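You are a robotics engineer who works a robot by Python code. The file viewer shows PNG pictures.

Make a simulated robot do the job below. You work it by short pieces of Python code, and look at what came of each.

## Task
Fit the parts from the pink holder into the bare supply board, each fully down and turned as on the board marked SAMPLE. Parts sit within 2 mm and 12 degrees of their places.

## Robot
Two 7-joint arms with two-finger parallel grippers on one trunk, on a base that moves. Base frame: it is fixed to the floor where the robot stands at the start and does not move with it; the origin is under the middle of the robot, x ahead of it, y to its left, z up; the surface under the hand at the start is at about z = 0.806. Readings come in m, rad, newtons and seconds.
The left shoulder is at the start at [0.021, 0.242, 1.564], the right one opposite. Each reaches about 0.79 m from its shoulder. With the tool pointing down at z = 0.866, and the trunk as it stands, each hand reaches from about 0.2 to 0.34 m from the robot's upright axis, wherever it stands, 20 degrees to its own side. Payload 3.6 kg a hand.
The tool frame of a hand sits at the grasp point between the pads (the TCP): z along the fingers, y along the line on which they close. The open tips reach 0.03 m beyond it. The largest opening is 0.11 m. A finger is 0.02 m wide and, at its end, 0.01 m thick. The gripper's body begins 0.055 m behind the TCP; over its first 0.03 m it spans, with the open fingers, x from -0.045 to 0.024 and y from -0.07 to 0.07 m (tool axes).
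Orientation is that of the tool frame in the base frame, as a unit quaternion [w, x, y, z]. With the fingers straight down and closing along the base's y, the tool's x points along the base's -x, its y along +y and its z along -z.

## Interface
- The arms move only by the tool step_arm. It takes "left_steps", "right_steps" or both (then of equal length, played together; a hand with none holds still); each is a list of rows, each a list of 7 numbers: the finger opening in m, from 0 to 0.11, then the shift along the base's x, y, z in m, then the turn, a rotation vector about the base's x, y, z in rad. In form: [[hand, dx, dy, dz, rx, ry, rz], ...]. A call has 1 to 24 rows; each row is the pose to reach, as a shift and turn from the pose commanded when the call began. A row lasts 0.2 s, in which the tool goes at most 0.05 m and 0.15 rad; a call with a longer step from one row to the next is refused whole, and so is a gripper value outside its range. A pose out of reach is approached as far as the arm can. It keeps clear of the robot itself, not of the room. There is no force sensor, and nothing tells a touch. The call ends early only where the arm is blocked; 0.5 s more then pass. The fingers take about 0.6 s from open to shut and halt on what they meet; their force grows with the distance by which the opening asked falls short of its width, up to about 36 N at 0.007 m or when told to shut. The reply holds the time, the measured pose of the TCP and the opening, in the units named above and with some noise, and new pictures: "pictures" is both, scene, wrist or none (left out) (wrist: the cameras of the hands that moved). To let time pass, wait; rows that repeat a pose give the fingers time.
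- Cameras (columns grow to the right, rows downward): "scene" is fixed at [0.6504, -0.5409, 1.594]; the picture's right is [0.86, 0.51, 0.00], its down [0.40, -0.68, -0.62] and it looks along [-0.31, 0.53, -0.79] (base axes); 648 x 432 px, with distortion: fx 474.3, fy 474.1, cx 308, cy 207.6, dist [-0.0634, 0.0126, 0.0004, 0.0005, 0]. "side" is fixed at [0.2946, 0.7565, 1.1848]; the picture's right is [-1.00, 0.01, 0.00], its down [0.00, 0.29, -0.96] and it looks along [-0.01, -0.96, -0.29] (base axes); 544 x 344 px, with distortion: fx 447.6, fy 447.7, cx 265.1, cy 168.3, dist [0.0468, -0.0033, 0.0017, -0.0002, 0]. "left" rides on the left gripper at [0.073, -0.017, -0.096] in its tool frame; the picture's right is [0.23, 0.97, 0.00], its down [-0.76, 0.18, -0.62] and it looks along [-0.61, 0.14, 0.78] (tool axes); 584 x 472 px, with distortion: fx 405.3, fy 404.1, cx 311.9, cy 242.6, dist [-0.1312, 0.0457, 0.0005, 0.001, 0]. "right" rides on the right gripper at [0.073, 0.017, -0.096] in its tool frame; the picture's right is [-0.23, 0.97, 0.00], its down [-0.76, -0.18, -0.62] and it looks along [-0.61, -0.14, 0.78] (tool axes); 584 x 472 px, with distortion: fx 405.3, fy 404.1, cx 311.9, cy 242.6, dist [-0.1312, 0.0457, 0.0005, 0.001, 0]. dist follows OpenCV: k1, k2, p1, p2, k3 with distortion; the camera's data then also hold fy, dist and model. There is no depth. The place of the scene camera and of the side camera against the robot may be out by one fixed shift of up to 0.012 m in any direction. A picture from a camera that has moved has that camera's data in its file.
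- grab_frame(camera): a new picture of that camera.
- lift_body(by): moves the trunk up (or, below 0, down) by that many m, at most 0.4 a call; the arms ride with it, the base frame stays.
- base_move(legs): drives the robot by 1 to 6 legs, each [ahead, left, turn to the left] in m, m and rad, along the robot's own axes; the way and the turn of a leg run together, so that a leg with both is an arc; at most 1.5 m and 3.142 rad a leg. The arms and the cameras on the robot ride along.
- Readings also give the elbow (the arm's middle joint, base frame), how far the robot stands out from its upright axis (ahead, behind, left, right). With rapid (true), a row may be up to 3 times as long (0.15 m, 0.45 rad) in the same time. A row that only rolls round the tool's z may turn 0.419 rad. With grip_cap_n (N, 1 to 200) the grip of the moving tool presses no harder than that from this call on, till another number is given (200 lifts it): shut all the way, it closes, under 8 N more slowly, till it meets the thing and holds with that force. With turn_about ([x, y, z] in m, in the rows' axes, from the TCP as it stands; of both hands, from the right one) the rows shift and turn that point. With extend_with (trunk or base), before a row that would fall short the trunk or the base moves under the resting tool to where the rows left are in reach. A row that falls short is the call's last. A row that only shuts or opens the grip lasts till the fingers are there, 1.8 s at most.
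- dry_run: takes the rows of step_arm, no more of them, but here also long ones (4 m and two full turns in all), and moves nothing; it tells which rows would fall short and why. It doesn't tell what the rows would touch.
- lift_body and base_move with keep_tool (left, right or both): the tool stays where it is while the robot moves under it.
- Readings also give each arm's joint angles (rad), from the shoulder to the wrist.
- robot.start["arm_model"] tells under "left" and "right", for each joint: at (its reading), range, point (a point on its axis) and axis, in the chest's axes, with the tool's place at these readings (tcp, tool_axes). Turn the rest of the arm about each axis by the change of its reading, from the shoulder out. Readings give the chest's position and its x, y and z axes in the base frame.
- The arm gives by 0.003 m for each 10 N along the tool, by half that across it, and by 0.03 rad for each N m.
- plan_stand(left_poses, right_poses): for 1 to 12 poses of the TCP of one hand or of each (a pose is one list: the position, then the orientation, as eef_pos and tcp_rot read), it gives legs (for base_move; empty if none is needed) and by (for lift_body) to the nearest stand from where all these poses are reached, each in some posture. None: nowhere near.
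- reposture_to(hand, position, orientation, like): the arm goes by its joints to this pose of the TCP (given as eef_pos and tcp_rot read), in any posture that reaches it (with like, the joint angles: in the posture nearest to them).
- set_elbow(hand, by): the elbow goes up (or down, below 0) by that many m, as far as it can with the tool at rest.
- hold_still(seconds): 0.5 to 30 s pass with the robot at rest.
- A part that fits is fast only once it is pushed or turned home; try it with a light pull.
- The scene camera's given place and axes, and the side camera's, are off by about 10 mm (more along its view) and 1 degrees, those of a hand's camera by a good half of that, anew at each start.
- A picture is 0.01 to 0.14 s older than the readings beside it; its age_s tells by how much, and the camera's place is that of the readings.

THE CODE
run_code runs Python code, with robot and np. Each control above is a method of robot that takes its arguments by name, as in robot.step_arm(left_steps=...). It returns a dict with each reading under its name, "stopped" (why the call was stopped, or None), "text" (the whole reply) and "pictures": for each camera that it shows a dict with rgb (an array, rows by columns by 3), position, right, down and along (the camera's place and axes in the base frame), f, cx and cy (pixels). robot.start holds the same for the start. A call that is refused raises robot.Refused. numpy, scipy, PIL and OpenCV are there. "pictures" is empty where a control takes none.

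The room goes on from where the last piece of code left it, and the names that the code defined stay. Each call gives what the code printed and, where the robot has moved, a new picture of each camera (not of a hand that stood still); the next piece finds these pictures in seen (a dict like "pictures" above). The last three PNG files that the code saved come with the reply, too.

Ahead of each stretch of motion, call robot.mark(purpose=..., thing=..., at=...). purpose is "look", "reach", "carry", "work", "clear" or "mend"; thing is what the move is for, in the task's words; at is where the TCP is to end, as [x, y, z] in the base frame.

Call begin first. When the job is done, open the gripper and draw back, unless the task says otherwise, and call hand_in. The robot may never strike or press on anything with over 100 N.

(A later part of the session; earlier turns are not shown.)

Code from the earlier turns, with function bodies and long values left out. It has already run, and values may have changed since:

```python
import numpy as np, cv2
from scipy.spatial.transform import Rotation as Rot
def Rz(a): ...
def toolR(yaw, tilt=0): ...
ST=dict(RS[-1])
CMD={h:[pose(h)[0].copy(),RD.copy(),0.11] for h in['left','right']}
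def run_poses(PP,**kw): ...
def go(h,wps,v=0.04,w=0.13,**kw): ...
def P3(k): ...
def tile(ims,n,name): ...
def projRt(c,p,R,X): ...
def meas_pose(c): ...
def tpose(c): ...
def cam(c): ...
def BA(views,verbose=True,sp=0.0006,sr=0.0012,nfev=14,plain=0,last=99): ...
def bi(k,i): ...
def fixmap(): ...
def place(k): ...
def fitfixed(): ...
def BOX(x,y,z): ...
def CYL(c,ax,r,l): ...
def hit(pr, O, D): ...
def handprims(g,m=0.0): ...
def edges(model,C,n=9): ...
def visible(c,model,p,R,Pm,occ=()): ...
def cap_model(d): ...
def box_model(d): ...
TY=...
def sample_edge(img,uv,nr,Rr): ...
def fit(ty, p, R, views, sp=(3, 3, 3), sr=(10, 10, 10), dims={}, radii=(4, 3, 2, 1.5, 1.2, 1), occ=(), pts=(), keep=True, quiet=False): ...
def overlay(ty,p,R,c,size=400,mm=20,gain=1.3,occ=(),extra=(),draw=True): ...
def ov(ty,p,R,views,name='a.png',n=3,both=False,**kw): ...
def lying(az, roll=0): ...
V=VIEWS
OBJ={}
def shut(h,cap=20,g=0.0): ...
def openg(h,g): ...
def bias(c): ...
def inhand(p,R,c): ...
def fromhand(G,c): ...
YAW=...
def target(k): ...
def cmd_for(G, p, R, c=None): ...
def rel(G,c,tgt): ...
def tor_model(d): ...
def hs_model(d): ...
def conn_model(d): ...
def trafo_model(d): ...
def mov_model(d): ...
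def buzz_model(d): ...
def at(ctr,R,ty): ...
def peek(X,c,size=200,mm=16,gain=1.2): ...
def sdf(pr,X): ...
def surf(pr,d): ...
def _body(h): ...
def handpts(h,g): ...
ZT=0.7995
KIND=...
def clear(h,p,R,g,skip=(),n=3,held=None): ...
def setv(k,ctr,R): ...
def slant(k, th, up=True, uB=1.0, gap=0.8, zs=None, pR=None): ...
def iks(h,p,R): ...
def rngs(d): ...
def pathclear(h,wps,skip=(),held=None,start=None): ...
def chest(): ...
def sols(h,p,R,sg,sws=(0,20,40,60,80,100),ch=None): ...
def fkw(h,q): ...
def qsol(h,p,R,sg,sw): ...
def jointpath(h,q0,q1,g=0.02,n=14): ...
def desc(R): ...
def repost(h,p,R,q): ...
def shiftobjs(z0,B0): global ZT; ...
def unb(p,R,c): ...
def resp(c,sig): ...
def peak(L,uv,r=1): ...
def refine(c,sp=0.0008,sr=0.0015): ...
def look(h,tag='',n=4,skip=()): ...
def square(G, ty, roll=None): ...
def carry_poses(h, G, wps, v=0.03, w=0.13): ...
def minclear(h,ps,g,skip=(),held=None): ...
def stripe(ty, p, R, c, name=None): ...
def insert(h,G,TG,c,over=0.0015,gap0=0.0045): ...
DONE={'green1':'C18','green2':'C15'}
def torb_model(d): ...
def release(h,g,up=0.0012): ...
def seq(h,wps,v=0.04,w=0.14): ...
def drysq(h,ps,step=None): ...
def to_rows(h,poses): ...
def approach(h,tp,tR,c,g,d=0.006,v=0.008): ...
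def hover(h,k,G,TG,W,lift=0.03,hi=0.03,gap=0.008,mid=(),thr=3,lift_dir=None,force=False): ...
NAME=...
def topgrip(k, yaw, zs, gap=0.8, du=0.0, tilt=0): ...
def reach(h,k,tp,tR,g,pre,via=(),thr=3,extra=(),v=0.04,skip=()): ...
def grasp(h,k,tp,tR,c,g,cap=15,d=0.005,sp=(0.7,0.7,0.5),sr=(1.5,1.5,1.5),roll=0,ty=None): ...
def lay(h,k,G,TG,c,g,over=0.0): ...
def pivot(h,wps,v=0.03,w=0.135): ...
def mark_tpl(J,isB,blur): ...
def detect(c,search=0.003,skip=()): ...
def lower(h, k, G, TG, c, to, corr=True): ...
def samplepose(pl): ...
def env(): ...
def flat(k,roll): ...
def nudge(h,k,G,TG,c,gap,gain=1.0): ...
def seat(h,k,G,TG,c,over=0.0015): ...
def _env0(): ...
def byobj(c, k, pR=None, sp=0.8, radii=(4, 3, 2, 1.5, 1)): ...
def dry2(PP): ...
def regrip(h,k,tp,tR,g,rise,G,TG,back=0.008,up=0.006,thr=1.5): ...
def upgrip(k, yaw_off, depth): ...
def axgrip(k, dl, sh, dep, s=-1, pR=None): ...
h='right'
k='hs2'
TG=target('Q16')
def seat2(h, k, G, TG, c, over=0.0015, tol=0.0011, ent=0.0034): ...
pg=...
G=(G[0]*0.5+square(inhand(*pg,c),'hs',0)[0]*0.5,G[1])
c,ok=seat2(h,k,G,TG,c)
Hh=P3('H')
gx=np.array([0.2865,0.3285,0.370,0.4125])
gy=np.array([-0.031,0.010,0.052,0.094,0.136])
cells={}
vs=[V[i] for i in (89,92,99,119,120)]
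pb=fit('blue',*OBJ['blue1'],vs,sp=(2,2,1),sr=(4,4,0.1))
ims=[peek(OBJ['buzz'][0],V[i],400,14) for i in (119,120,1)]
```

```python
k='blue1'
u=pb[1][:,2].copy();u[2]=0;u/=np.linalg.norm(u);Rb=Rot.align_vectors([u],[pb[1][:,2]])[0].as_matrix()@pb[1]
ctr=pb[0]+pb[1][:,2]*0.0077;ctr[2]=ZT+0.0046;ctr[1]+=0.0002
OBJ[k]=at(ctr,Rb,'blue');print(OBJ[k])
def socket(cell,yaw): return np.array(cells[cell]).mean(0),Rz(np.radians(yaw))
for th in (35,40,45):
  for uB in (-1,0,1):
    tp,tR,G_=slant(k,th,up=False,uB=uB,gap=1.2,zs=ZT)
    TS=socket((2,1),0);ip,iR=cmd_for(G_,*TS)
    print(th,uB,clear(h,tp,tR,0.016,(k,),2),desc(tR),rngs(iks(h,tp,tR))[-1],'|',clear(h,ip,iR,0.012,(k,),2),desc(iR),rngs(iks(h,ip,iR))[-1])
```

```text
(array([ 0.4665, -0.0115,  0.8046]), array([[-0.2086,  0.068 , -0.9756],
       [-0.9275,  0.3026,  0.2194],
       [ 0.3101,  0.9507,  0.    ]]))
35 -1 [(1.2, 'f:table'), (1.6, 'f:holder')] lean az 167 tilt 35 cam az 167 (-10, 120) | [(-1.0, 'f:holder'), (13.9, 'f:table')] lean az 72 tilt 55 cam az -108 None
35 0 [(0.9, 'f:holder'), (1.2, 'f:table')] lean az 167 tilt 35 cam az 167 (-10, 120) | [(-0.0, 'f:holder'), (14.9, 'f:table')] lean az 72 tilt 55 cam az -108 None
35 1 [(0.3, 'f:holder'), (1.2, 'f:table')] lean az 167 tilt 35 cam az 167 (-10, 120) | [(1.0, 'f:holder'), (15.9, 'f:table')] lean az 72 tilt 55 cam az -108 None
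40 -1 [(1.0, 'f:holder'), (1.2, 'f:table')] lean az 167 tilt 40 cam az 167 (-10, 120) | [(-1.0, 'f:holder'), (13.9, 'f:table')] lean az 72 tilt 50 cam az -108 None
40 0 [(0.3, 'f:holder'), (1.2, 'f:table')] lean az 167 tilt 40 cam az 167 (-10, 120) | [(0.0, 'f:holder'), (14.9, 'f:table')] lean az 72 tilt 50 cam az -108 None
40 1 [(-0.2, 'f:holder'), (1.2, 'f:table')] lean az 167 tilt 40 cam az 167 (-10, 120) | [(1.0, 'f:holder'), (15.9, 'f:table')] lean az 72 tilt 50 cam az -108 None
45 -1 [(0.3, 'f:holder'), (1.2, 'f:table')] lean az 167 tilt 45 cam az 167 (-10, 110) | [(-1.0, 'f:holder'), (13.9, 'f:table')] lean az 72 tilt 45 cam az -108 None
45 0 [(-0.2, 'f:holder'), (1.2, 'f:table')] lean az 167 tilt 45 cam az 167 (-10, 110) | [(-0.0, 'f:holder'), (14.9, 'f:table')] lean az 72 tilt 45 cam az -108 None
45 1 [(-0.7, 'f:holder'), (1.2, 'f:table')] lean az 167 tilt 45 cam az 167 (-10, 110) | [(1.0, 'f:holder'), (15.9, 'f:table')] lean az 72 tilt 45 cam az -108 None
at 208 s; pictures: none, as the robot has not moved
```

```python
for up in (False,True):
  for th,uB in ((30,0),(35,-0.5)):
    tp,tR,G_=slant(k,th,up=up,uB=uB,gap=1.2,zs=ZT)
    print(up,th,uB,clear(h,tp,tR,0.015,(k,),2),desc(tR),rngs(iks(h,tp,tR)))
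    for cell,yaw in (((2,1),0),((2,1),180),((2,0),0),((2,0),180),((2,3),90),((2,3),-90)):
        TS=socket(cell,yaw);ip,iR=cmd_for(G_,*TS)
        print('     ',cell,yaw,clear(h,ip+[0,0,0.0015],iR,0.012,(k,),2),desc(iR),rngs(iks(h,ip,iR)))
print(ST['right_joint angles'])
```

```text
False 30 0 [(1.2, 'f:table'), (1.6, 'f:holder')] lean az 167 tilt 30 cam az 167 {1: (-10, 120), -1: (-10, 120)}
      (2, 1) 0 [(1.5, 'f:holder'), (13.7, 'b:holder')] lean az 72 tilt 60 cam az -108 {1: None, -1: None}
      (2, 1) 180 [(1.5, 'f:holder'), (11.7, 'b:clamps')] lean az -108 tilt 60 cam az 72 {1: (-30, 120), -1: (-30, 120)}
      (2, 0) 0 [(1.5, 'f:holder'), (13.7, 'b:holder')] lean az 72 tilt 60 cam az -108 {1: None, -1: None}
      (2, 0) 180 [(1.5, 'f:holder'), (2.1, 'b:rconn1')] lean az -108 tilt 60 cam az 72 {1: (-20, 120), -1: (-30, 120)}
      (2, 3) 90 [(1.5, 'f:holder'), (13.7, 'b:holder')] lean az 162 tilt 60 cam az -18 {1: None, -1: None}
      (2, 3) -90 [(1.5, 'f:holder'), (16.4, 'f:table')] lean az -18 tilt 60 cam az 162 {1: None, -1: None}
False 35 -0.5 [(1.2, 'f:table'), (1.3, 'f:holder')] lean az 167 tilt 35 cam az 167 {1: (-10, 120), -1: (-10, 120)}
      (2, 1) 0 [(1.0, 'f:holder'), (15.9, 'f:table')] lean az 72 tilt 55 cam az -108 {1: None, -1: None}
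      (2, 1) 180 [(1.0, 'f:holder'), (15.9, 'f:table')] lean az -108 tilt 55 cam az 72 {1: (-20, 120), -1: (-30, 120)}
      (2, 0) 0 [(1.0, 'f:holder'), (15.9, 'f:table')] lean az 72 tilt 55 cam az -108 {1: None, -1: None}
      (2, 0) 180 [(1.0, 'f:holder'), (9.5, 'b:rconn1')] lean az -108 tilt 55 cam az 72 {1: (-10, 120), -1: (-20, 120)}
      (2, 3) 90 [(1.0, 'f:holder'), (15.9, 'f:table')] lean az 162 tilt 55 cam az -18 {1: None, -1: None}
      (2, 3) -90 [(1.0, 'f:holder'), (15.9, 'f:table')] lean az -18 tilt 55 cam az 162 {1: None, -1: None}
True 30 0 [(1.2, 'f:table'), (1.6, 'f:holder')] lean az 167 tilt 30 cam az -13 {1: (-10, 120), -1: (-10, 120)}
      (2, 1) 0 [(-4.5, 'b:holder'), (1.5, 'f:holder')] lean az 72 tilt 60 cam az 72 {1: None, -1: None}
      (2, 1) 180 [(-4.4, 'b:board'), (1.3, 'b:hs2')] lean az -108 tilt 60 cam az -108 {1: (-30, 120), -1: (-30, 90)}
      (2, 0) 0 [(-5.6, 'b:holder'), (1.5, 'f:holder')] lean az 72 tilt 60 cam az 72 {1: None, -1: None}
      (2, 0) 180 [(-4.4, 'b:board'), (-3.0, 'b:green2')] lean az -108 tilt 60 cam az -108 {1: (-20, 120), -1: (-30, 100)}
      (2, 3) 90 [(1.5, 'f:holder'), (6.2, 'b:brown')] lean az 162 tilt 60 cam az 162 {1: None, -1: None}
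      (2, 3) -90 [(1.5, 'f:holder'), (8.2, 'b:table')] lean az -18 tilt 60 cam az -18 {1: None, -1: None}
True 35 -0.5 [(1.2, 'f:table'), (1.3, 'f:holder')] lean az 167 tilt 35 cam az -13 {1: (-10, 120), -1: (-10, 120)}
      (2, 1) 0 [(1.0, 'f:holder'), (7.5, 'b:holder')] lean az 72 tilt 55 cam az 72 {1: None, -1: None}
      (2, 1) 180 [(1.0, 'f:holder'), (3.2, 'b:rconn1')] lean az -108 tilt 55 cam az -108 {1: (-20, 120), -1: (-30, 120)}
      (2, 0) 0 [(1.0, 'f:holder'), (7.0, 'b:holder')] lean az 72 tilt 55 cam az 72 {1: None, -1: None}
      (2, 0) 180 [(-2.7, 'b:green2'), (1.0, 'f:holder')] lean az -108 tilt 55 cam az -108 {1: (-10, 120), -1: (-20, 120)}
      (2, 3) 90 [(1.0, 'f:holder'), (15.9, 'f:table')] lean az 162 tilt 55 cam az 162 {1: None, -1: None}
      (2, 3) -90 [(1.0, 'f:holder'), (15.9, 'f:table')] lean az -18 tilt 55 cam az -18 {1: None, -1: None}
[0.421, 0.236, -1.07, 1.504, 1.082, -2.344, 0.265]
at 208 s; pictures: none, as the robot has not moved
```

```python
tp,tR,G_=slant(k,33,up=False,uB=0,gap=1.2,zs=ZT);TS=socket((2,1),180);ip,iR=cmd_for(G_,*TS)
print(clear(h,tp,tR,0.015,(k,),2))
sols(h,tp,tR,-1);print();sols(h,ip,iR,-1);print();
p2=np.r_[TS[0][:2],0.815+0.006+0.03]
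for yw in (-90,-60,0): print(yw);sols(h,p2,toolR(yw),-1,(40,80))
print([(j['range']) for j in robot.start['arm_model']['right']['joints']] if 'joints' in robot.start['arm_model']['right'] else robot.start['arm_model']['right'].keys())
```

```text
[(1.2, 'f:table'), (1.3, 'f:holder')]
   sw 0 [ 0.27 -0.21 -0.65  1.11 -0.17 -1.29  1.42] m 0.19 elbow [ 0.12 -0.16  1.06]
   sw 20 [ 0.39 -0.08 -0.93  1.11  0.08 -1.38  1.65] m 0.32 elbow [ 0.16 -0.19  1.07]
   sw 40 [ 0.55  0.   -1.23  1.11  0.31 -1.43  1.86] m 0.40 elbow [ 0.19 -0.21  1.08]
   sw 60 [ 0.72  0.04 -1.53  1.11  0.53 -1.43  2.07] m 0.44 elbow [ 0.23 -0.22  1.11]
   sw 80 [ 0.9   0.02 -1.84  1.11  0.73 -1.37  2.25] m 0.42 elbow [ 0.26 -0.22  1.14]
   sw 100 [ 1.06 -0.06 -2.13  1.11  0.9  -1.27  2.4 ] m 0.35 elbow [ 0.29 -0.2   1.18]

   sw 0 [-0.    0.   -0.25  1.38  1.33 -1.14  1.99] m 0.40 elbow [ 0.05 -0.23  1.04]
   sw 20 [ 0.08  0.2  -0.53  1.38  1.44 -0.89  2.04] m 0.60 elbow [ 0.07 -0.29  1.04]
   sw 40 [ 0.22  0.36 -0.85  1.38  1.54 -0.63  2.07] m 0.76 elbow [ 0.11 -0.33  1.06]
   sw 60 [ 0.42  0.47 -1.21  1.38  1.7  -0.37  2.05] m 0.87 elbow [ 0.15 -0.36  1.09]
   sw 80 [ 0.66  0.51 -1.6   1.38  2.29 -0.12  1.59] m 0.58 elbow [ 0.2  -0.37  1.12]
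   sw 100 [ 0.89  0.46 -1.98  1.38 -1.82 -0.2  -0.29] m 0.58 elbow [ 0.24 -0.36  1.15]

-90
   sw 80 [ 0.99  0.08 -1.76  1.23  1.42 -1.4  -2.99] m 0.02 elbow [ 0.28 -0.24  1.16]
-60
   sw 40 [ 0.6   0.03 -1.15  1.23  1.08 -1.78  2.62] m 0.38 elbow [ 0.21 -0.22  1.09]
   sw 80 [ 0.99  0.08 -1.76  1.23  1.42 -1.4   2.77] m 0.23 elbow [ 0.28 -0.24  1.16]
0
   sw 40 [ 0.6   0.03 -1.15  1.23  1.08 -1.78  1.57] m 0.43 elbow [ 0.21 -0.22  1.09]
   sw 80 [ 0.99  0.08 -1.76  1.23  1.42 -1.4   1.73] m 0.48 elbow [ 0.28 -0.24  1.16]
dict_keys(['at', 'range', 'point', 'axis', 'slides', 'tcp', 'tool_axes'])
at 208 s; pictures: none, as the robot has not moved
```

```python
robot.mark(purpose='clear',thing=NAME['hs2'],at=[float(x) for x in CMD[h][0]+[0,0,0.03]])
release(h,0.0272,up=0.0015)
p_,R_,_=CMD[h]
pre=tp-0.012*tR[:,2]+[0,0,0.006]
c=reach(h,k,tp,tR,0.016,pre,via=[(p_+[0,0.003,0.022],R_,0.0272),(p_+[0.02,0.03,0.04],toolR(70,-15),0.022),(pre+[-0.008,-0.008,0.02],tR,0.016)],thr=1.5)
if c is not None:
    pn=fit('blue',*OBJ[k],[c,V[119],V[120],V[99]],sp=(1,1,.3),sr=(2,2,.1),radii=(3,2,1.5,1));stripe('blue',*pn,c)
    ov('blue',*pn,[c],both=True,size=500,mm=16)
```

```text
right t 208.6 pos [ 0.3271 -0.1344  0.8486] err mm [-1.7  0.6 -0.3] rot err deg [-0.24  0.03  0.16] grip 0.0274 q [0.421, 0.234, -1.07, 1.503, 1.082, -2.344, 0.265] chest [0.0144, 0.001, 1.3528]
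17 lean az 167 tilt 33 cam az 167 [(4.3, 'f:holder', '16/16'), (13.0, 'f:blue1', '16/16'), (15.5, 'f:hs2', '1/16'), (17.3, 'f:table', '16/16')]
dry: every row is in reach
right t 212.6 pos [ 0.4353 -0.005   0.8493] err mm [-0.7 -0.4  1.4] rot err deg [ 0.08  0.02 -0.12] grip 0.0165 q [0.354, -0.077, -0.904, 1.218, 0.087, -1.466, 1.635] chest [0.014, 0.0011, 1.353]
v124 right 5 marks med 0.22 dp [-0.7   1.18 -0.8 ] sd [0.06 0.05 0.07] true-cmd [-1.35  0.83  0.6 ] [ 0.11  0.02 -0.18]
blue p [ 0.4661 -0.0117  0.8048] up [-0.974  0.222 -0.034] x [-0.222 -0.925  0.31 ] yaw -103.5 n 474 medres 0.25 {}
   moved [-0.3  -0.14 -0.09  1.79 -0.77  0.  ] sd [0.14 0.06 0.13 0.44 0.32 0.1 ]
stripe off by 137.0, width 78
at 213 s; pictures: scene, right, side, a.png
```

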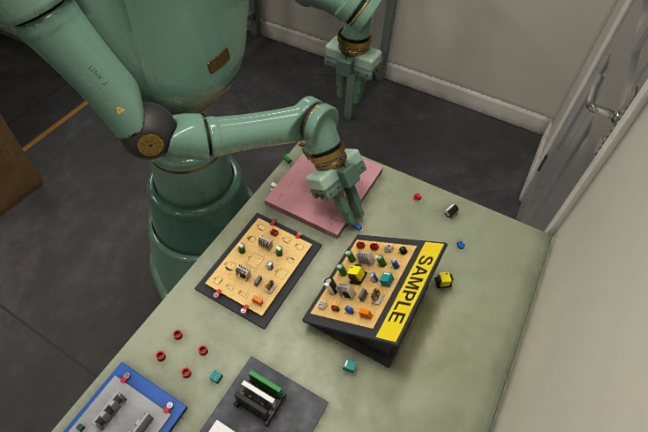

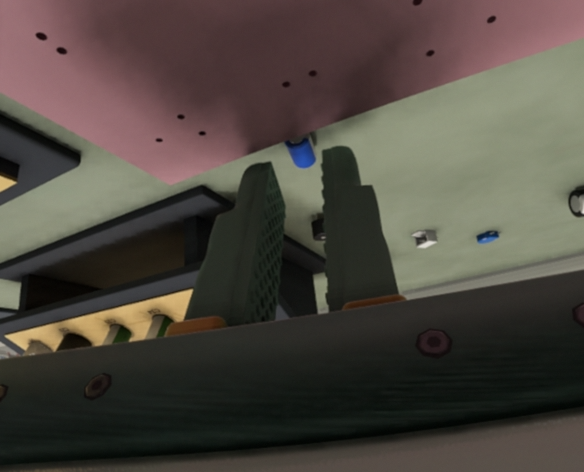

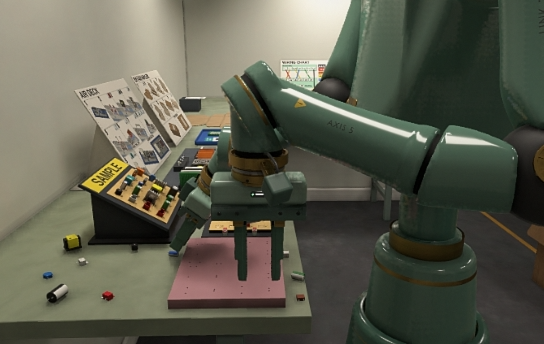

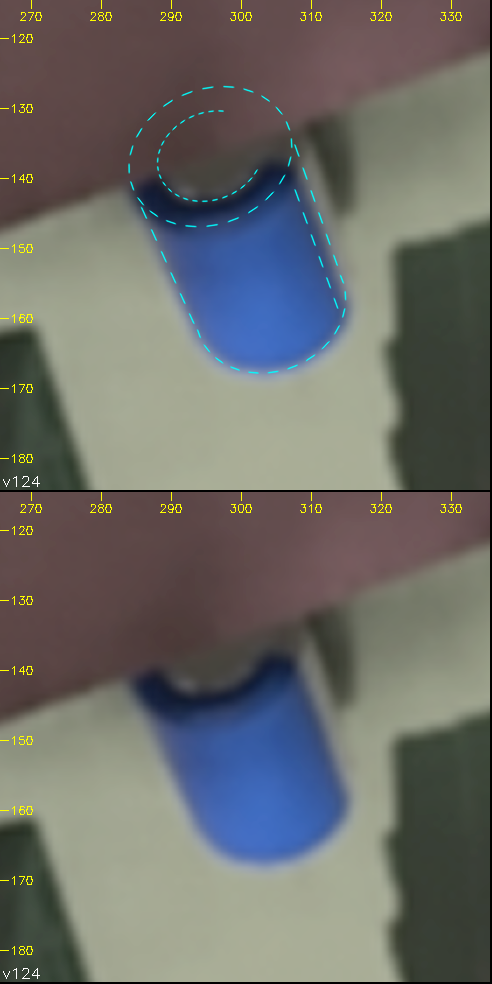

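```python
a,b_=unb(tp,tR,c)
go(h,[(a-0.004*tR[:,2]+[0.0003,0,0.003],b_,0.0145),(a+[0.0003,0,0],b_,0.0145)],v=0.008)
shut(h,20);cg=look(h,k+' grip')
G0=square(inhand(*OBJ[k],cg),'blue',None);pg=fit('blue',*fromhand(G0,cg),[cg],sp=(.6,.6,.4),sr=(1.5,1.5,.1),radii=(3,2,1.5,1));G=square(inhand(*pg,cg),'blue',None)
print('tool off',np.round(tR.T@(tpose(cg)[0]-tp)*1e3,2),'G',np.round(G[0]*1e3,2),'G0',np.round(G0[0]*1e3,2))
ov('blue',*fromhand(G,cg),[cg],both=True,size=500,mm=16)
```

```text
right t 213.9 pos [ 0.4438 -0.0066  0.8317] err mm [-0.2  0.3  0.5] rot err deg [0.28 0.29 0.32] grip 0.0143 q [0.387, -0.082, -0.92, 1.121, 0.073, -1.379, 1.628] chest [0.0144, 0.0011, 1.353]
right t 214.5 pos [ 0.4437 -0.0067  0.8314] err mm [-0.3  0.2  0.2] rot err deg [-0.09 -0.03  0.22] grip 0.0088 q [0.387, -0.084, -0.922, 1.115, 0.066, -1.379, 1.632] chest [0.0143, 0.001, 1.353]
v125 right 5 marks med 0.20 dp [-0.63  0.06  0.03] sd [0.05 0.03 0.06] true-cmd [-0.91  0.26  0.19] [-0.1  -0.04  0.13]
blue p [ 0.466  -0.0121  0.8045] up [-0.977  0.215 -0.01 ] x [-0.207 -0.928  0.31 ] yaw -102.6 n 72 medres 0.06 {}
   moved [-0.37 -0.29 -0.16  0.5  -0.23  0.  ] sd [0.45 0.22 0.26 0.95 0.91 0.1 ]
tool off [-0.49 -0.39  0.8 ] G [-5.07  0.   35.4 ] G0 [-5.37  0.   35.49]
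at 215 s; pictures: scene, right, side, a.png
```

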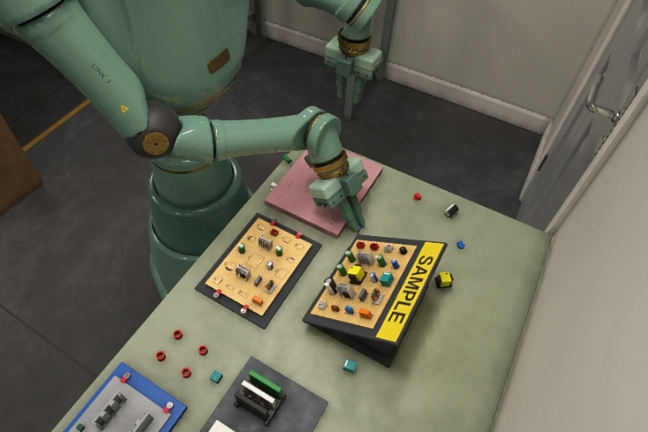

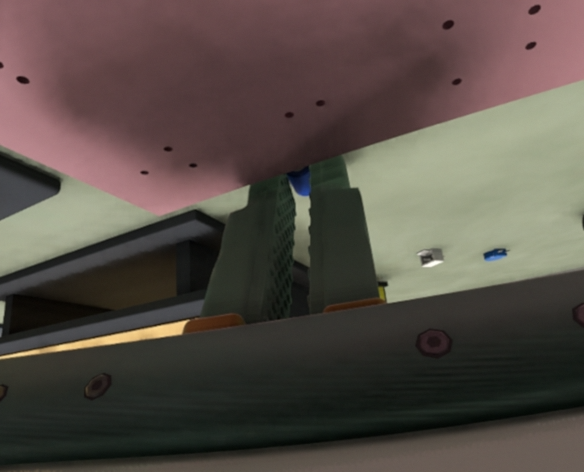

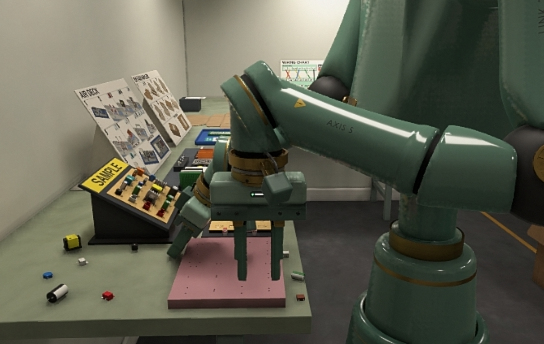

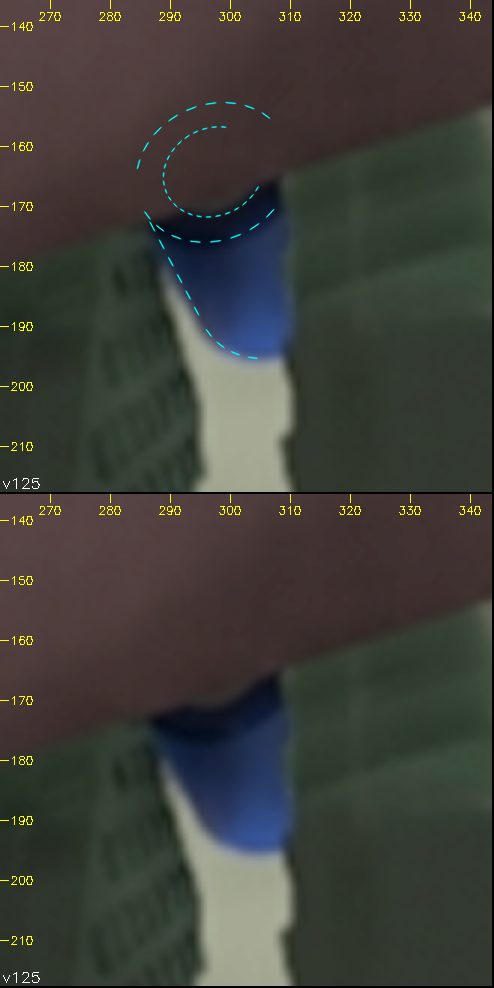

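```python
G=((G[0]+G0[0])/2,G0[1])
c=hover(h,k,G,TS,0.0088,lift_dir=np.array([0.001,0,0.03]),hi=0.02,gap=0.0068,thr=1.0)
if c is not None:
    pg=fit('blue',*fromhand(G,c),[c],sp=(.5,.5,.5),sr=(1.5,1.5,.1),radii=(2,1.5,1));print(np.round(inhand(*pg,c)[0]*1e3,2),np.round(G[0]*1e3,2));stripe('blue',*pg,c)
    rel(G,c,TS);ov('blue',*fromhand(G,c),[c],both=True,size=500,mm=16)
```

```text
18 lean az -108 tilt 57 cam az 72 [(5.8, 'f:holder', '18/18'), (6.8, 'part:holder', '18/18'), (20.7, 'f:table', '18/18'), (20.8, 'b:clamps', '18/18')]
dry: every row is in reach
right t 218.5 pos [ 0.3631 -0.0144  0.8445] err mm [ 0.8  0.9 -1. ] rot err deg [0.14 0.13 0.01] grip 0.0087 q [-0.016, -0.044, -0.19, 1.393, 1.306, -1.203, 1.991] chest [0.0146, 0.001, 1.3533]
v126 right 17 marks med 0.16 dp [ 0.52 -1.1  -0.66] sd [0.07 0.06 0.11] true-cmd [ 1.28 -0.24 -1.67] [ 0.19  0.13 -0.02]
blue p [0.3719 0.0105 0.8205] up [0.005 0.01  1.   ] x [-1.     0.     0.005] yaw 180.0 n 73 medres 0.18 {}
   moved [ 0.09  0.46  0.31  0.76 -0.13 -0.  ] sd [0.09 0.29 0.41 1.03 0.68 0.1 ]
[-4.76 -0.05 35.58] [-5.22  0.   35.45]
stripe off by -2.0, width 88
  part-target mm [ 1.24 -0.16  5.2 ] deg [ 0.2  0.1 -0. ]
at 219 s; pictures: scene, right, side, a.png
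```

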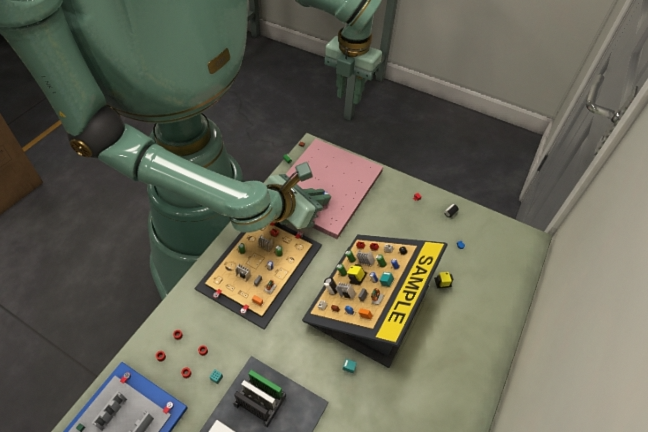

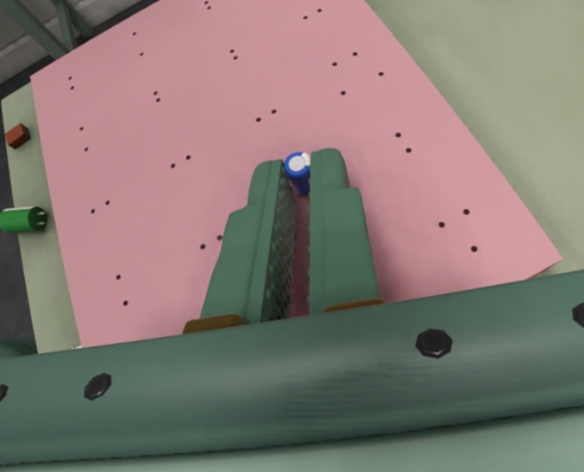

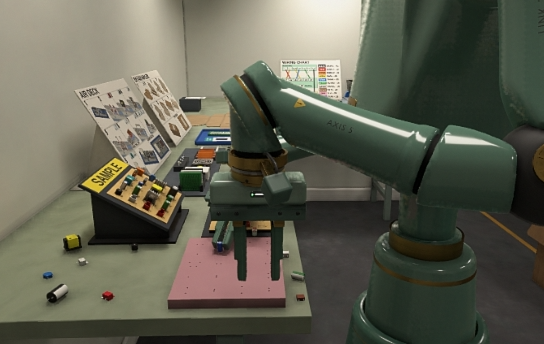

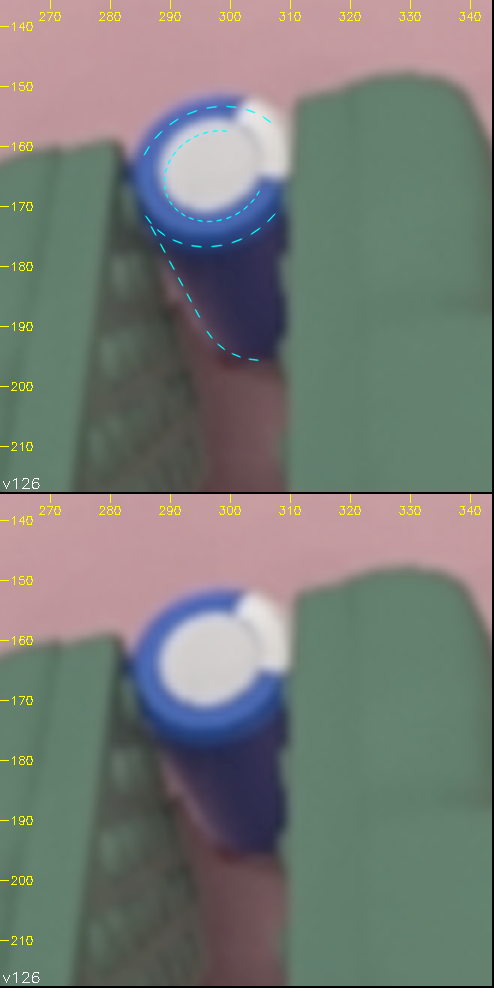

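```python
G=(np.array([-0.0049,0,0.0355]),G[1])
c,ok=seat2(h,k,G,TS,c,over=None);print(ok)
ov('blue',*fromhand(G,c),[c],both=True,size=500,mm=16)
```

```text
part-target mm [1.3  0.04 5.44] deg [ 0.2  0.1 -0. ]
right t 219.5 pos [ 0.3609 -0.0151  0.8432] err mm [-0.3  0.2  0.5] rot err deg [ 0.06  0.07 -0.04] grip 0.0087 q [-0.019, -0.044, -0.192, 1.395, 1.304, -1.199, 1.986] chest [0.0143, 0.001, 1.3533]
v127 right 16 marks med 0.16 dp [ 0.65 -0.59 -0.56] sd [0.07 0.06 0.11] true-cmd [ 0.38 -0.39 -0.03] [0.06 0.05 0.02]
  part-target mm [-0.75 -0.19  4.19] deg [0.1 0.1 0. ]
right t 220.2 pos [ 0.3614 -0.0147  0.8424] err mm [-0.8  0.3  0.1] rot err deg [ 0.06  0.07 -0.04] grip 0.0087 q [-0.016, -0.044, -0.192, 1.386, 1.304, -1.197, 1.983] chest [0.0143, 0.0008, 1.3533]
v128 right 16 marks med 0.16 dp [ 1.13 -0.81 -0.66] sd [0.07 0.06 0.11] true-cmd [ 0.32 -0.47 -0.53] [0.03 0.06 0.02]
  part-target mm [ 0.22 -0.02  3.28] deg [0.  0.1 0. ]
True
at 220 s; pictures: scene, side, a.png
```

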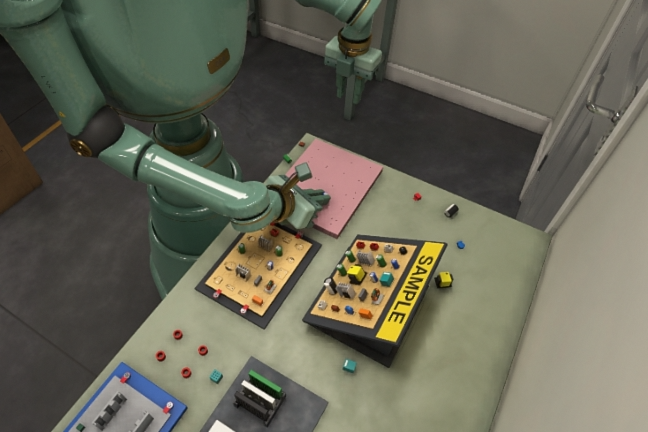

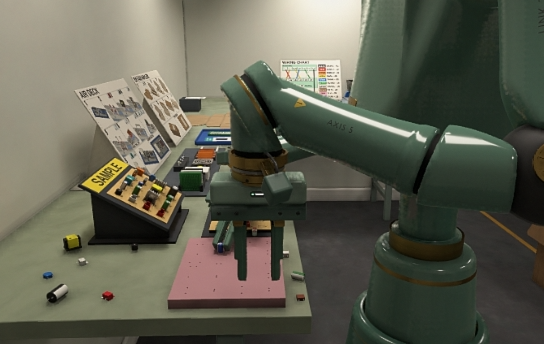

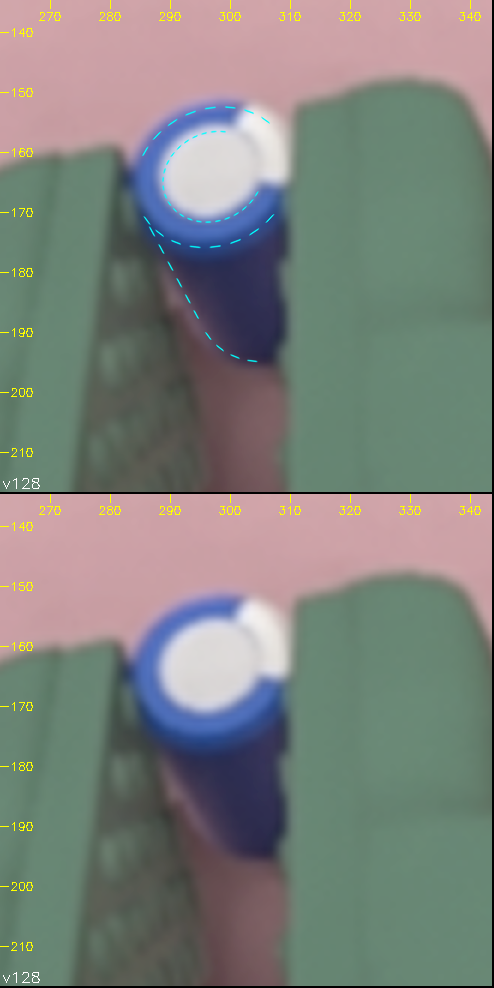

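```python
TG=target('C10');OBJ[k]=TS
for phi in (-75,-60,-45):
    tp,tR,G2=upgrip(k,phi-180,10.0);ip,iR=cmd_for(G2,*TG);print(phi,desc(tR),desc(iR),clear(h,ip,iR,0.014,(k,),2),rngs(iks(h,tp,tR))[-1])
tp,tR,G2=upgrip(k,-60-180,10.0)
p_,R_,g_=CMD[h]
robot.mark(purpose='carry',thing=NAME[k]+': stand it in the holder to grip it from above',at=[float(x) for x in p_-[0,0,0.0012]])
run_poses({h:[(p_-[0,0,0.0012],R_,0.0),(p_-[0,0,0.0012],R_,0.0)]});release(h,0.0165,up=0.0)
c=regrip(h,k,tp,tR,0.0165,0.006,G2,TG,back=0.004,up=0.002,thr=1.0)
if c is not None:
    pn=fit('blue',*TS,[c],sp=(.7,.7,.7),sr=(2,2,.1),radii=(3,2,1.5,1));stripe('blue',*pn,c);ov('blue',*pn,[c],both=True,size=500,mm=16)
```

```text
-75 lean az -180 tilt 0 cam az 105 lean az -180 tilt 0 cam az -165 [(5.4, 'f:board'), (9.7, 'f:green1')] (-10, 40)
-60 lean az -180 tilt 0 cam az 120 lean az -180 tilt 0 cam az -150 [(5.4, 'f:board'), (6.8, 'f:green1')] (-10, 120)
-45 lean az -180 tilt 0 cam az 135 lean az -180 tilt 0 cam az -135 [(2.7, 'f:green1'), (5.4, 'f:board')] (-10, 120)
right t 220.7 pos [ 0.3621 -0.0146  0.8419] err mm [-0.1  0.4  0.8] rot err deg [ 0.04 -0.07 -0.11] grip 0.0087 q [-0.014, -0.044, -0.19, 1.379, 1.306, -1.194, 1.976] chest [0.0143, 0.001, 1.3533]
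right t 221.5 pos [ 0.3623 -0.0145  0.8419] err mm [0.1 0.5 0.8] rot err deg [ 0.04 -0.07 -0.11] grip 0.0167 q [-0.012, -0.044, -0.19, 1.379, 1.307, -1.194, 1.974] chest [0.0142, 0.001, 1.3533]
[(3.5, 'f:blue1', '4/12'), (7.2, 'f:holder', '2/12'), (22.1, 'f:table', '2/12'), (22.4, 'b:clamps', '1/12')]
dry: every row is in reach
right t 224.3 pos [0.3701 0.0121 0.8556] err mm [-0.5  1.8 -0.8] rot err deg [0.   0.   0.16] grip 0.0167 q [0.377, -0.129, -0.747, 1.253, 0.763, -1.936, 2.421] chest [0.0143, 0.0009, 1.3533]
v129 right 16 marks med 0.23 dp [ 0.54 -0.42  0.4 ] sd [0.06 0.04 0.07] true-cmd [ 0.06  1.39 -0.39] [-0.15  0.04  0.15]
blue p [0.371  0.0112 0.8152] up [ 0.018 -0.042  0.999] x [-1.    -0.     0.018] yaw -180.0 n 118 medres 0.22 {}
   moved [ 0.53  0.56  0.25 -2.41 -1.02 -0.  ] sd [0.1  0.3  0.56 0.71 0.58 0.1 ]
stripe off by -3.0, width 86
at 224 s; pictures: scene, right, side, a.png
```

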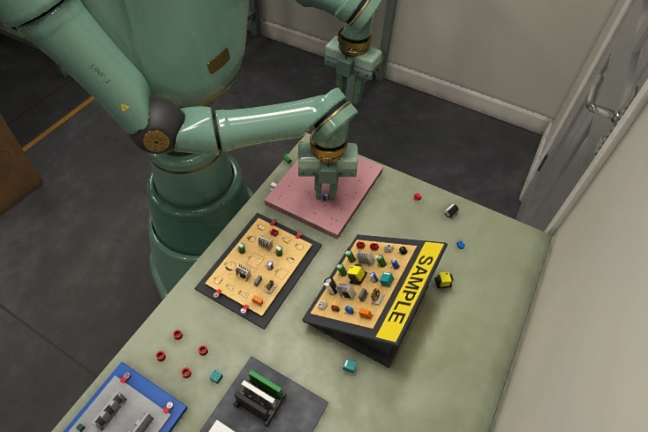

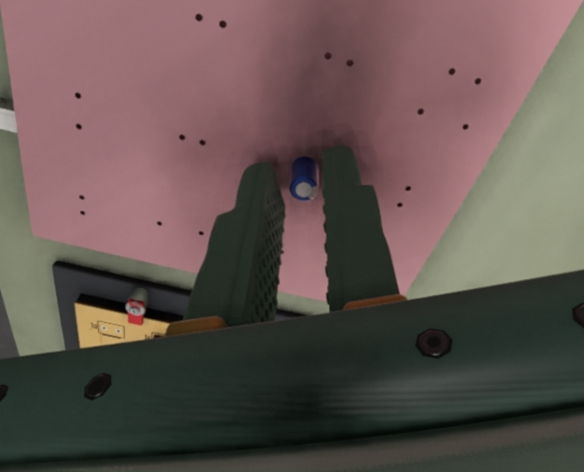

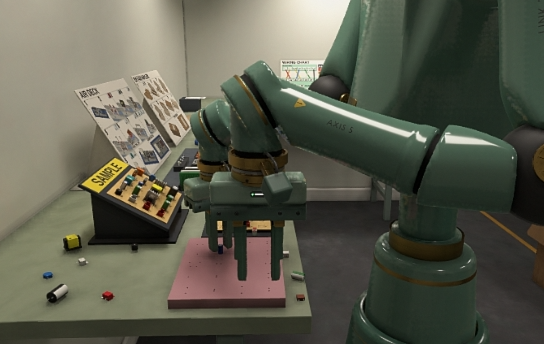

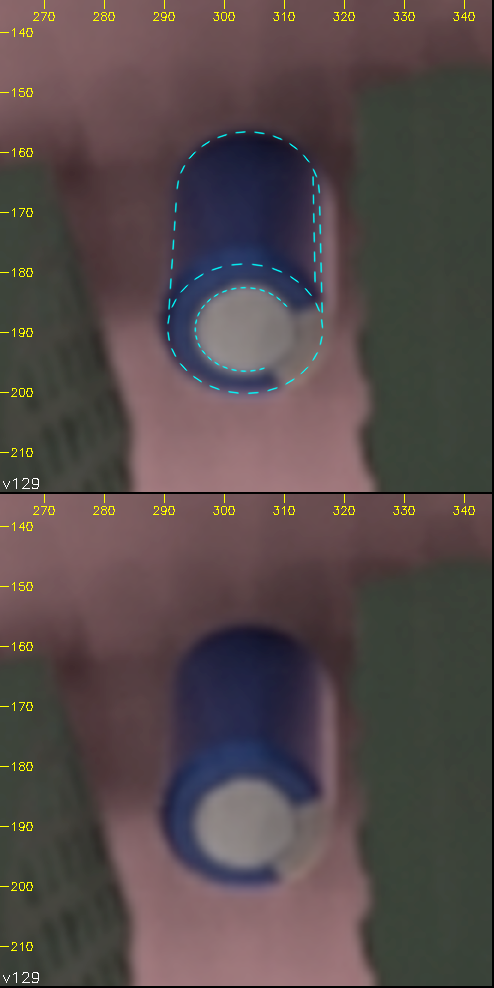

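```python
pn=fit('blue',*TS,[c],sp=(.7,.7,.05),sr=(.3,.3,.1),radii=(3,2,1.5,1),dims={'H':0.7,'D':0.3},keep=False)
OBJ[k]=(np.r_[pn[0][:2],0.815],Rz(np.radians(178)))
tp,tR,G2=upgrip(k,-60-178,10.0)
approach(h,tp,tR,c,0.015,d=0.002);shut(h,20);cg=look(h,k+' grip')
G0=square(inhand(*OBJ[k],cg),'blue',None);pg=fit('blue',*fromhand(G0,cg),[cg],sp=(.5,.5,.1),sr=(.5,.5,.1),radii=(3,2,1.5,1));G=square(inhand(*pg,cg),'blue',None)
print('G',np.round(G[0]*1e3,2),'G0',np.round(G0[0]*1e3,2));a=stripe('blue',*pg,cg)
ov('blue',*fromhand(G,cg),[cg],both=True,size=500,mm=16)
```

```text
blue p [0.3711 0.0109 0.815 ] up [ 0.002 -0.001  1.   ] x [-1.     0.     0.002] yaw 180.0 n 118 medres 0.22 {'H': 16.33, 'D': 9.02}
   moved [ 0.54  0.62 -0.   -0.08 -0.11 -0.  ] sd [0.07 0.16 0.05 0.29 0.27 0.1  0.31 0.11]
right t 225.3 pos [0.3713 0.0107 0.85  ] err mm [ 0.3  1.2 -0.8] rot err deg [-0.25  0.1  -0.11] grip 0.0147 q [0.38, -0.127, -0.749, 1.229, 0.752, -1.906, 2.414] chest [0.0145, 0.0011, 1.3533]
right t 226.3 pos [0.3709 0.0104 0.8503] err mm [-0.1  0.9 -0.5] rot err deg [-0.35  0.16 -0.11] grip 0.009 q [0.379, -0.127, -0.749, 1.232, 0.754, -1.909, 2.414] chest [0.0144, 0.0011, 1.3533]
v130 right 15 marks med 0.24 dp [ 0.5  -0.31  0.29] sd [0.05 0.04 0.06] true-cmd [ 0.37  0.57 -0.22] [-0.41  0.2  -0.22]
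blue p [0.3709 0.0099 0.815 ] up [ 0.005 -0.001  1.   ] x [-0.999  0.035  0.005] yaw 178.0 n 65 medres 0.24 {}
   moved [ 0.07 -0.93  0.02 -0.17 -0.08  0.  ] sd [0.12 0.12 0.1  0.48 0.47 0.1 ]
G [ 0.15  0.   35.57] G0 [ 0.96  0.   35.59]
stripe off by 5.0, width 98
at 226 s; pictures: scene, right, side, a.png
```

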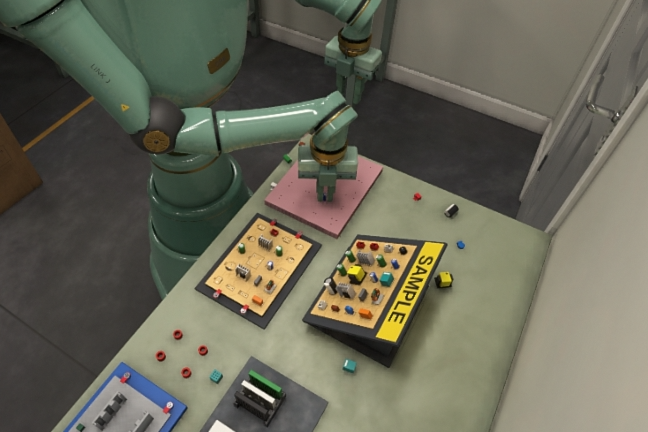

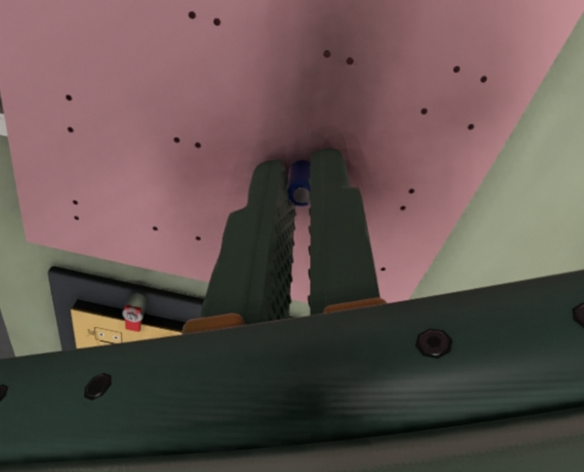

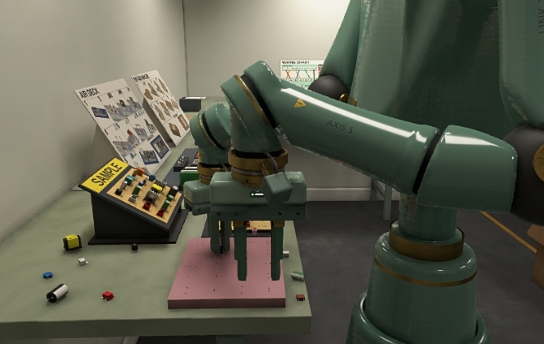

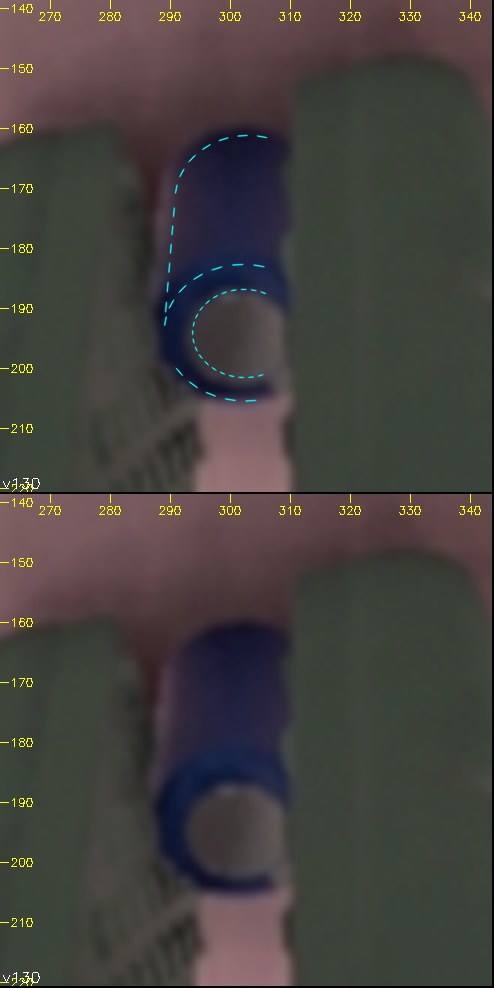

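```python
TY['blue']['d'].update(H=16.1,D=9.2)
pg=fit('blue',*fromhand(G,cg),[cg],sp=(.5,.5,.1),sr=(.5,.5,.1),radii=(2,1.5,1));G=square(inhand(*pg,cg),'blue',None);print(G[0]*1e3)
c=hover(h,k,G,TG,0.009,lift=0.022,hi=0.03,gap=0.0065)
if c is not None:
    pg=fit('blue',*fromhand(G,c),[c],sp=(.5,.5,.2),sr=(.7,.7,.1),radii=(2,1.5,1));print(np.round(inhand(*pg,c)[0]*1e3,2),np.round(G[0]*1e3,2));stripe('blue',*pg,c)
    rel(G,c,TG);ov('blue',*fromhand(G,c),[c],both=True,size=500,mm=16)
```

```text
blue p [0.3709 0.0102 0.815 ] up [ 0.005 -0.003  1.   ] x [-0.999  0.035  0.005] yaw 178.0 n 65 medres 0.29 {}
   moved [-0.29  0.14 -0.   -0.17  0.04 -0.  ] sd [0.11 0.11 0.1  0.45 0.45 0.1 ]
[ 0.4356  0.     35.5698]
14 lean az -148 tilt 0 cam az -148 [(6.5, 'part:board', '14/14'), (6.7, 'f:green1', '14/14'), (12.0, 'f:board', '14/14'), (14.6, 'part:carrier', '14/14')]
dry: every row is in reach
right t 229.6 pos [ 0.3892 -0.1514  0.8536] err mm [ 1.3  0.4 -1.1] rot err deg [-0.   -0.02  0.16] grip 0.009 q [0.449, 0.387, -0.88, 1.511, 1.122, -1.808, 0.777] chest [0.0145, 0.0011, 1.3531]
v131 right 8 marks med 0.10 dp [-0.12 -0.2   0.04] sd [0.08 0.07 0.12] true-cmd [ 1.22  0.16 -1.07] [ 0.03 -0.02  0.09]
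blue p [ 0.389  -0.1519  0.8181] up [ 0.005 -0.002  1.   ] x [ 0.002 -1.    -0.002] yaw -89.9 n 65 medres 0.26 {}
   moved [ 0.05 -0.29  0.01 -0.3   0.1  -0.  ] sd [0.15 0.11 0.19 0.57 0.56 0.1 ]
[ 0.58 -0.24 35.56] [ 0.44  0.   35.57]
stripe off by 5.0, width 98
  part-target mm [1.23 0.18 5.43] deg [ 0.  -0.   0.1]
at 230 s; pictures: scene, right, side, a.png
```

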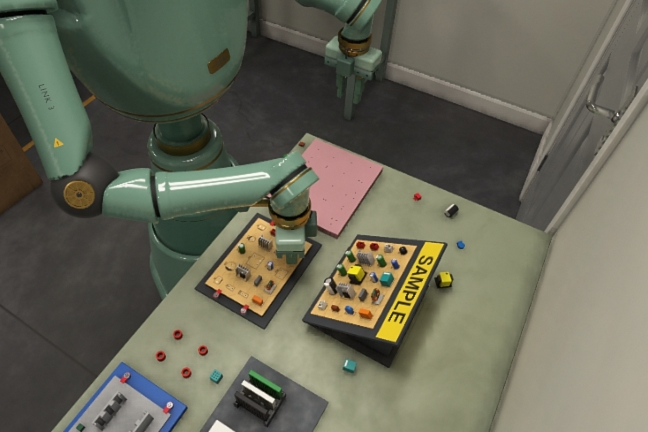

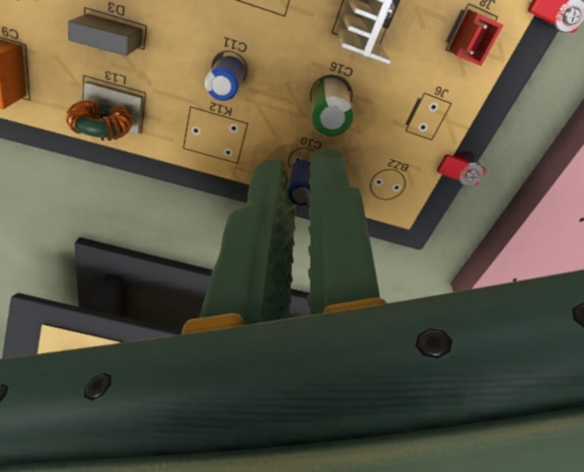

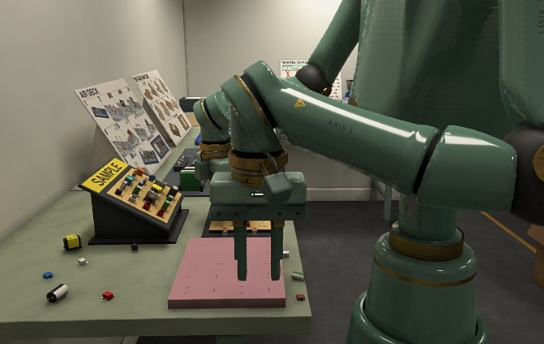

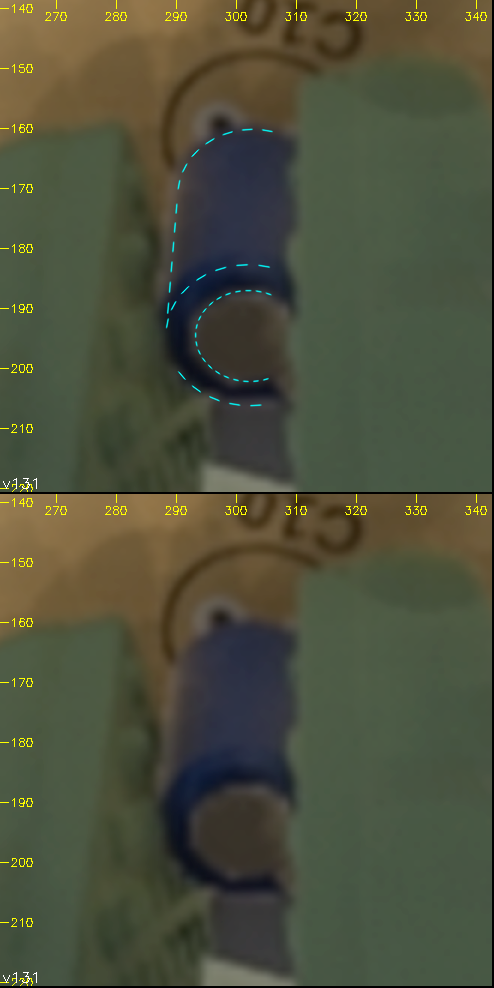

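```python
for kk in ('green1','blue2','green2'):
    for v in (V[131],V[121],V[100]):
        try: print(kk,v['i'],end=' ');stripe(KIND[kk],*OBJ[kk],v)
        except Exception as e: print(e)
tile([overlay(KIND[kk],*OBJ[kk],v,size=400,mm=16,draw=d) for d in (True,False) for kk,v in (('green1',V[131]),('green1',V[121]),('blue2',V[131]),('blue2',V[121]))],4,'a.png')
for kk in DONE: print(kk,DONE[kk],YAW[DONE[kk]],np.round(OBJ[kk][1][:,0],2))
```

```text
green1 131 stripe off by 1.0, width 94
green1 121 stripe off by 2.0, width 96
green1 100 code37:8: RuntimeWarning: invalid value encountered in divide
  s=prof[:,0] if ty=='big' else prof[:,0]/prof[:,1 if ty=='green' else 2];ds=np.roll(s,-2)-np.roll(s,2)
stripe off by -148.0, width 64
blue2 131 stripe off by 5.0, width 94
blue2 121 stripe off by 4.0, width 96
blue2 100 stripe off by 5.0, width 94
green2 131 stripe off by -148.0, width 64
green2 121 stripe off by 2.0, width 92
green2 100 stripe off by -148.0, width 64
green1 C18 0 [1. 0. 0.]
green2 C15 0 [1. 0. 0.]
toroid L13 0 [-1.   -0.02 -0.04]
bridge D3 0 [-1.  0.  0.]
hs1 Q19 180 [-1.  0.  0.]
rconn1 J8 0 [1. 0. 0.]
blue2 C11 90 [0. 1. 0.]
orange C9 0 [1. 0. 0.]
hs2 Q16 0 [1. 0. 0.]
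at 230 s; pictures: a.png
```

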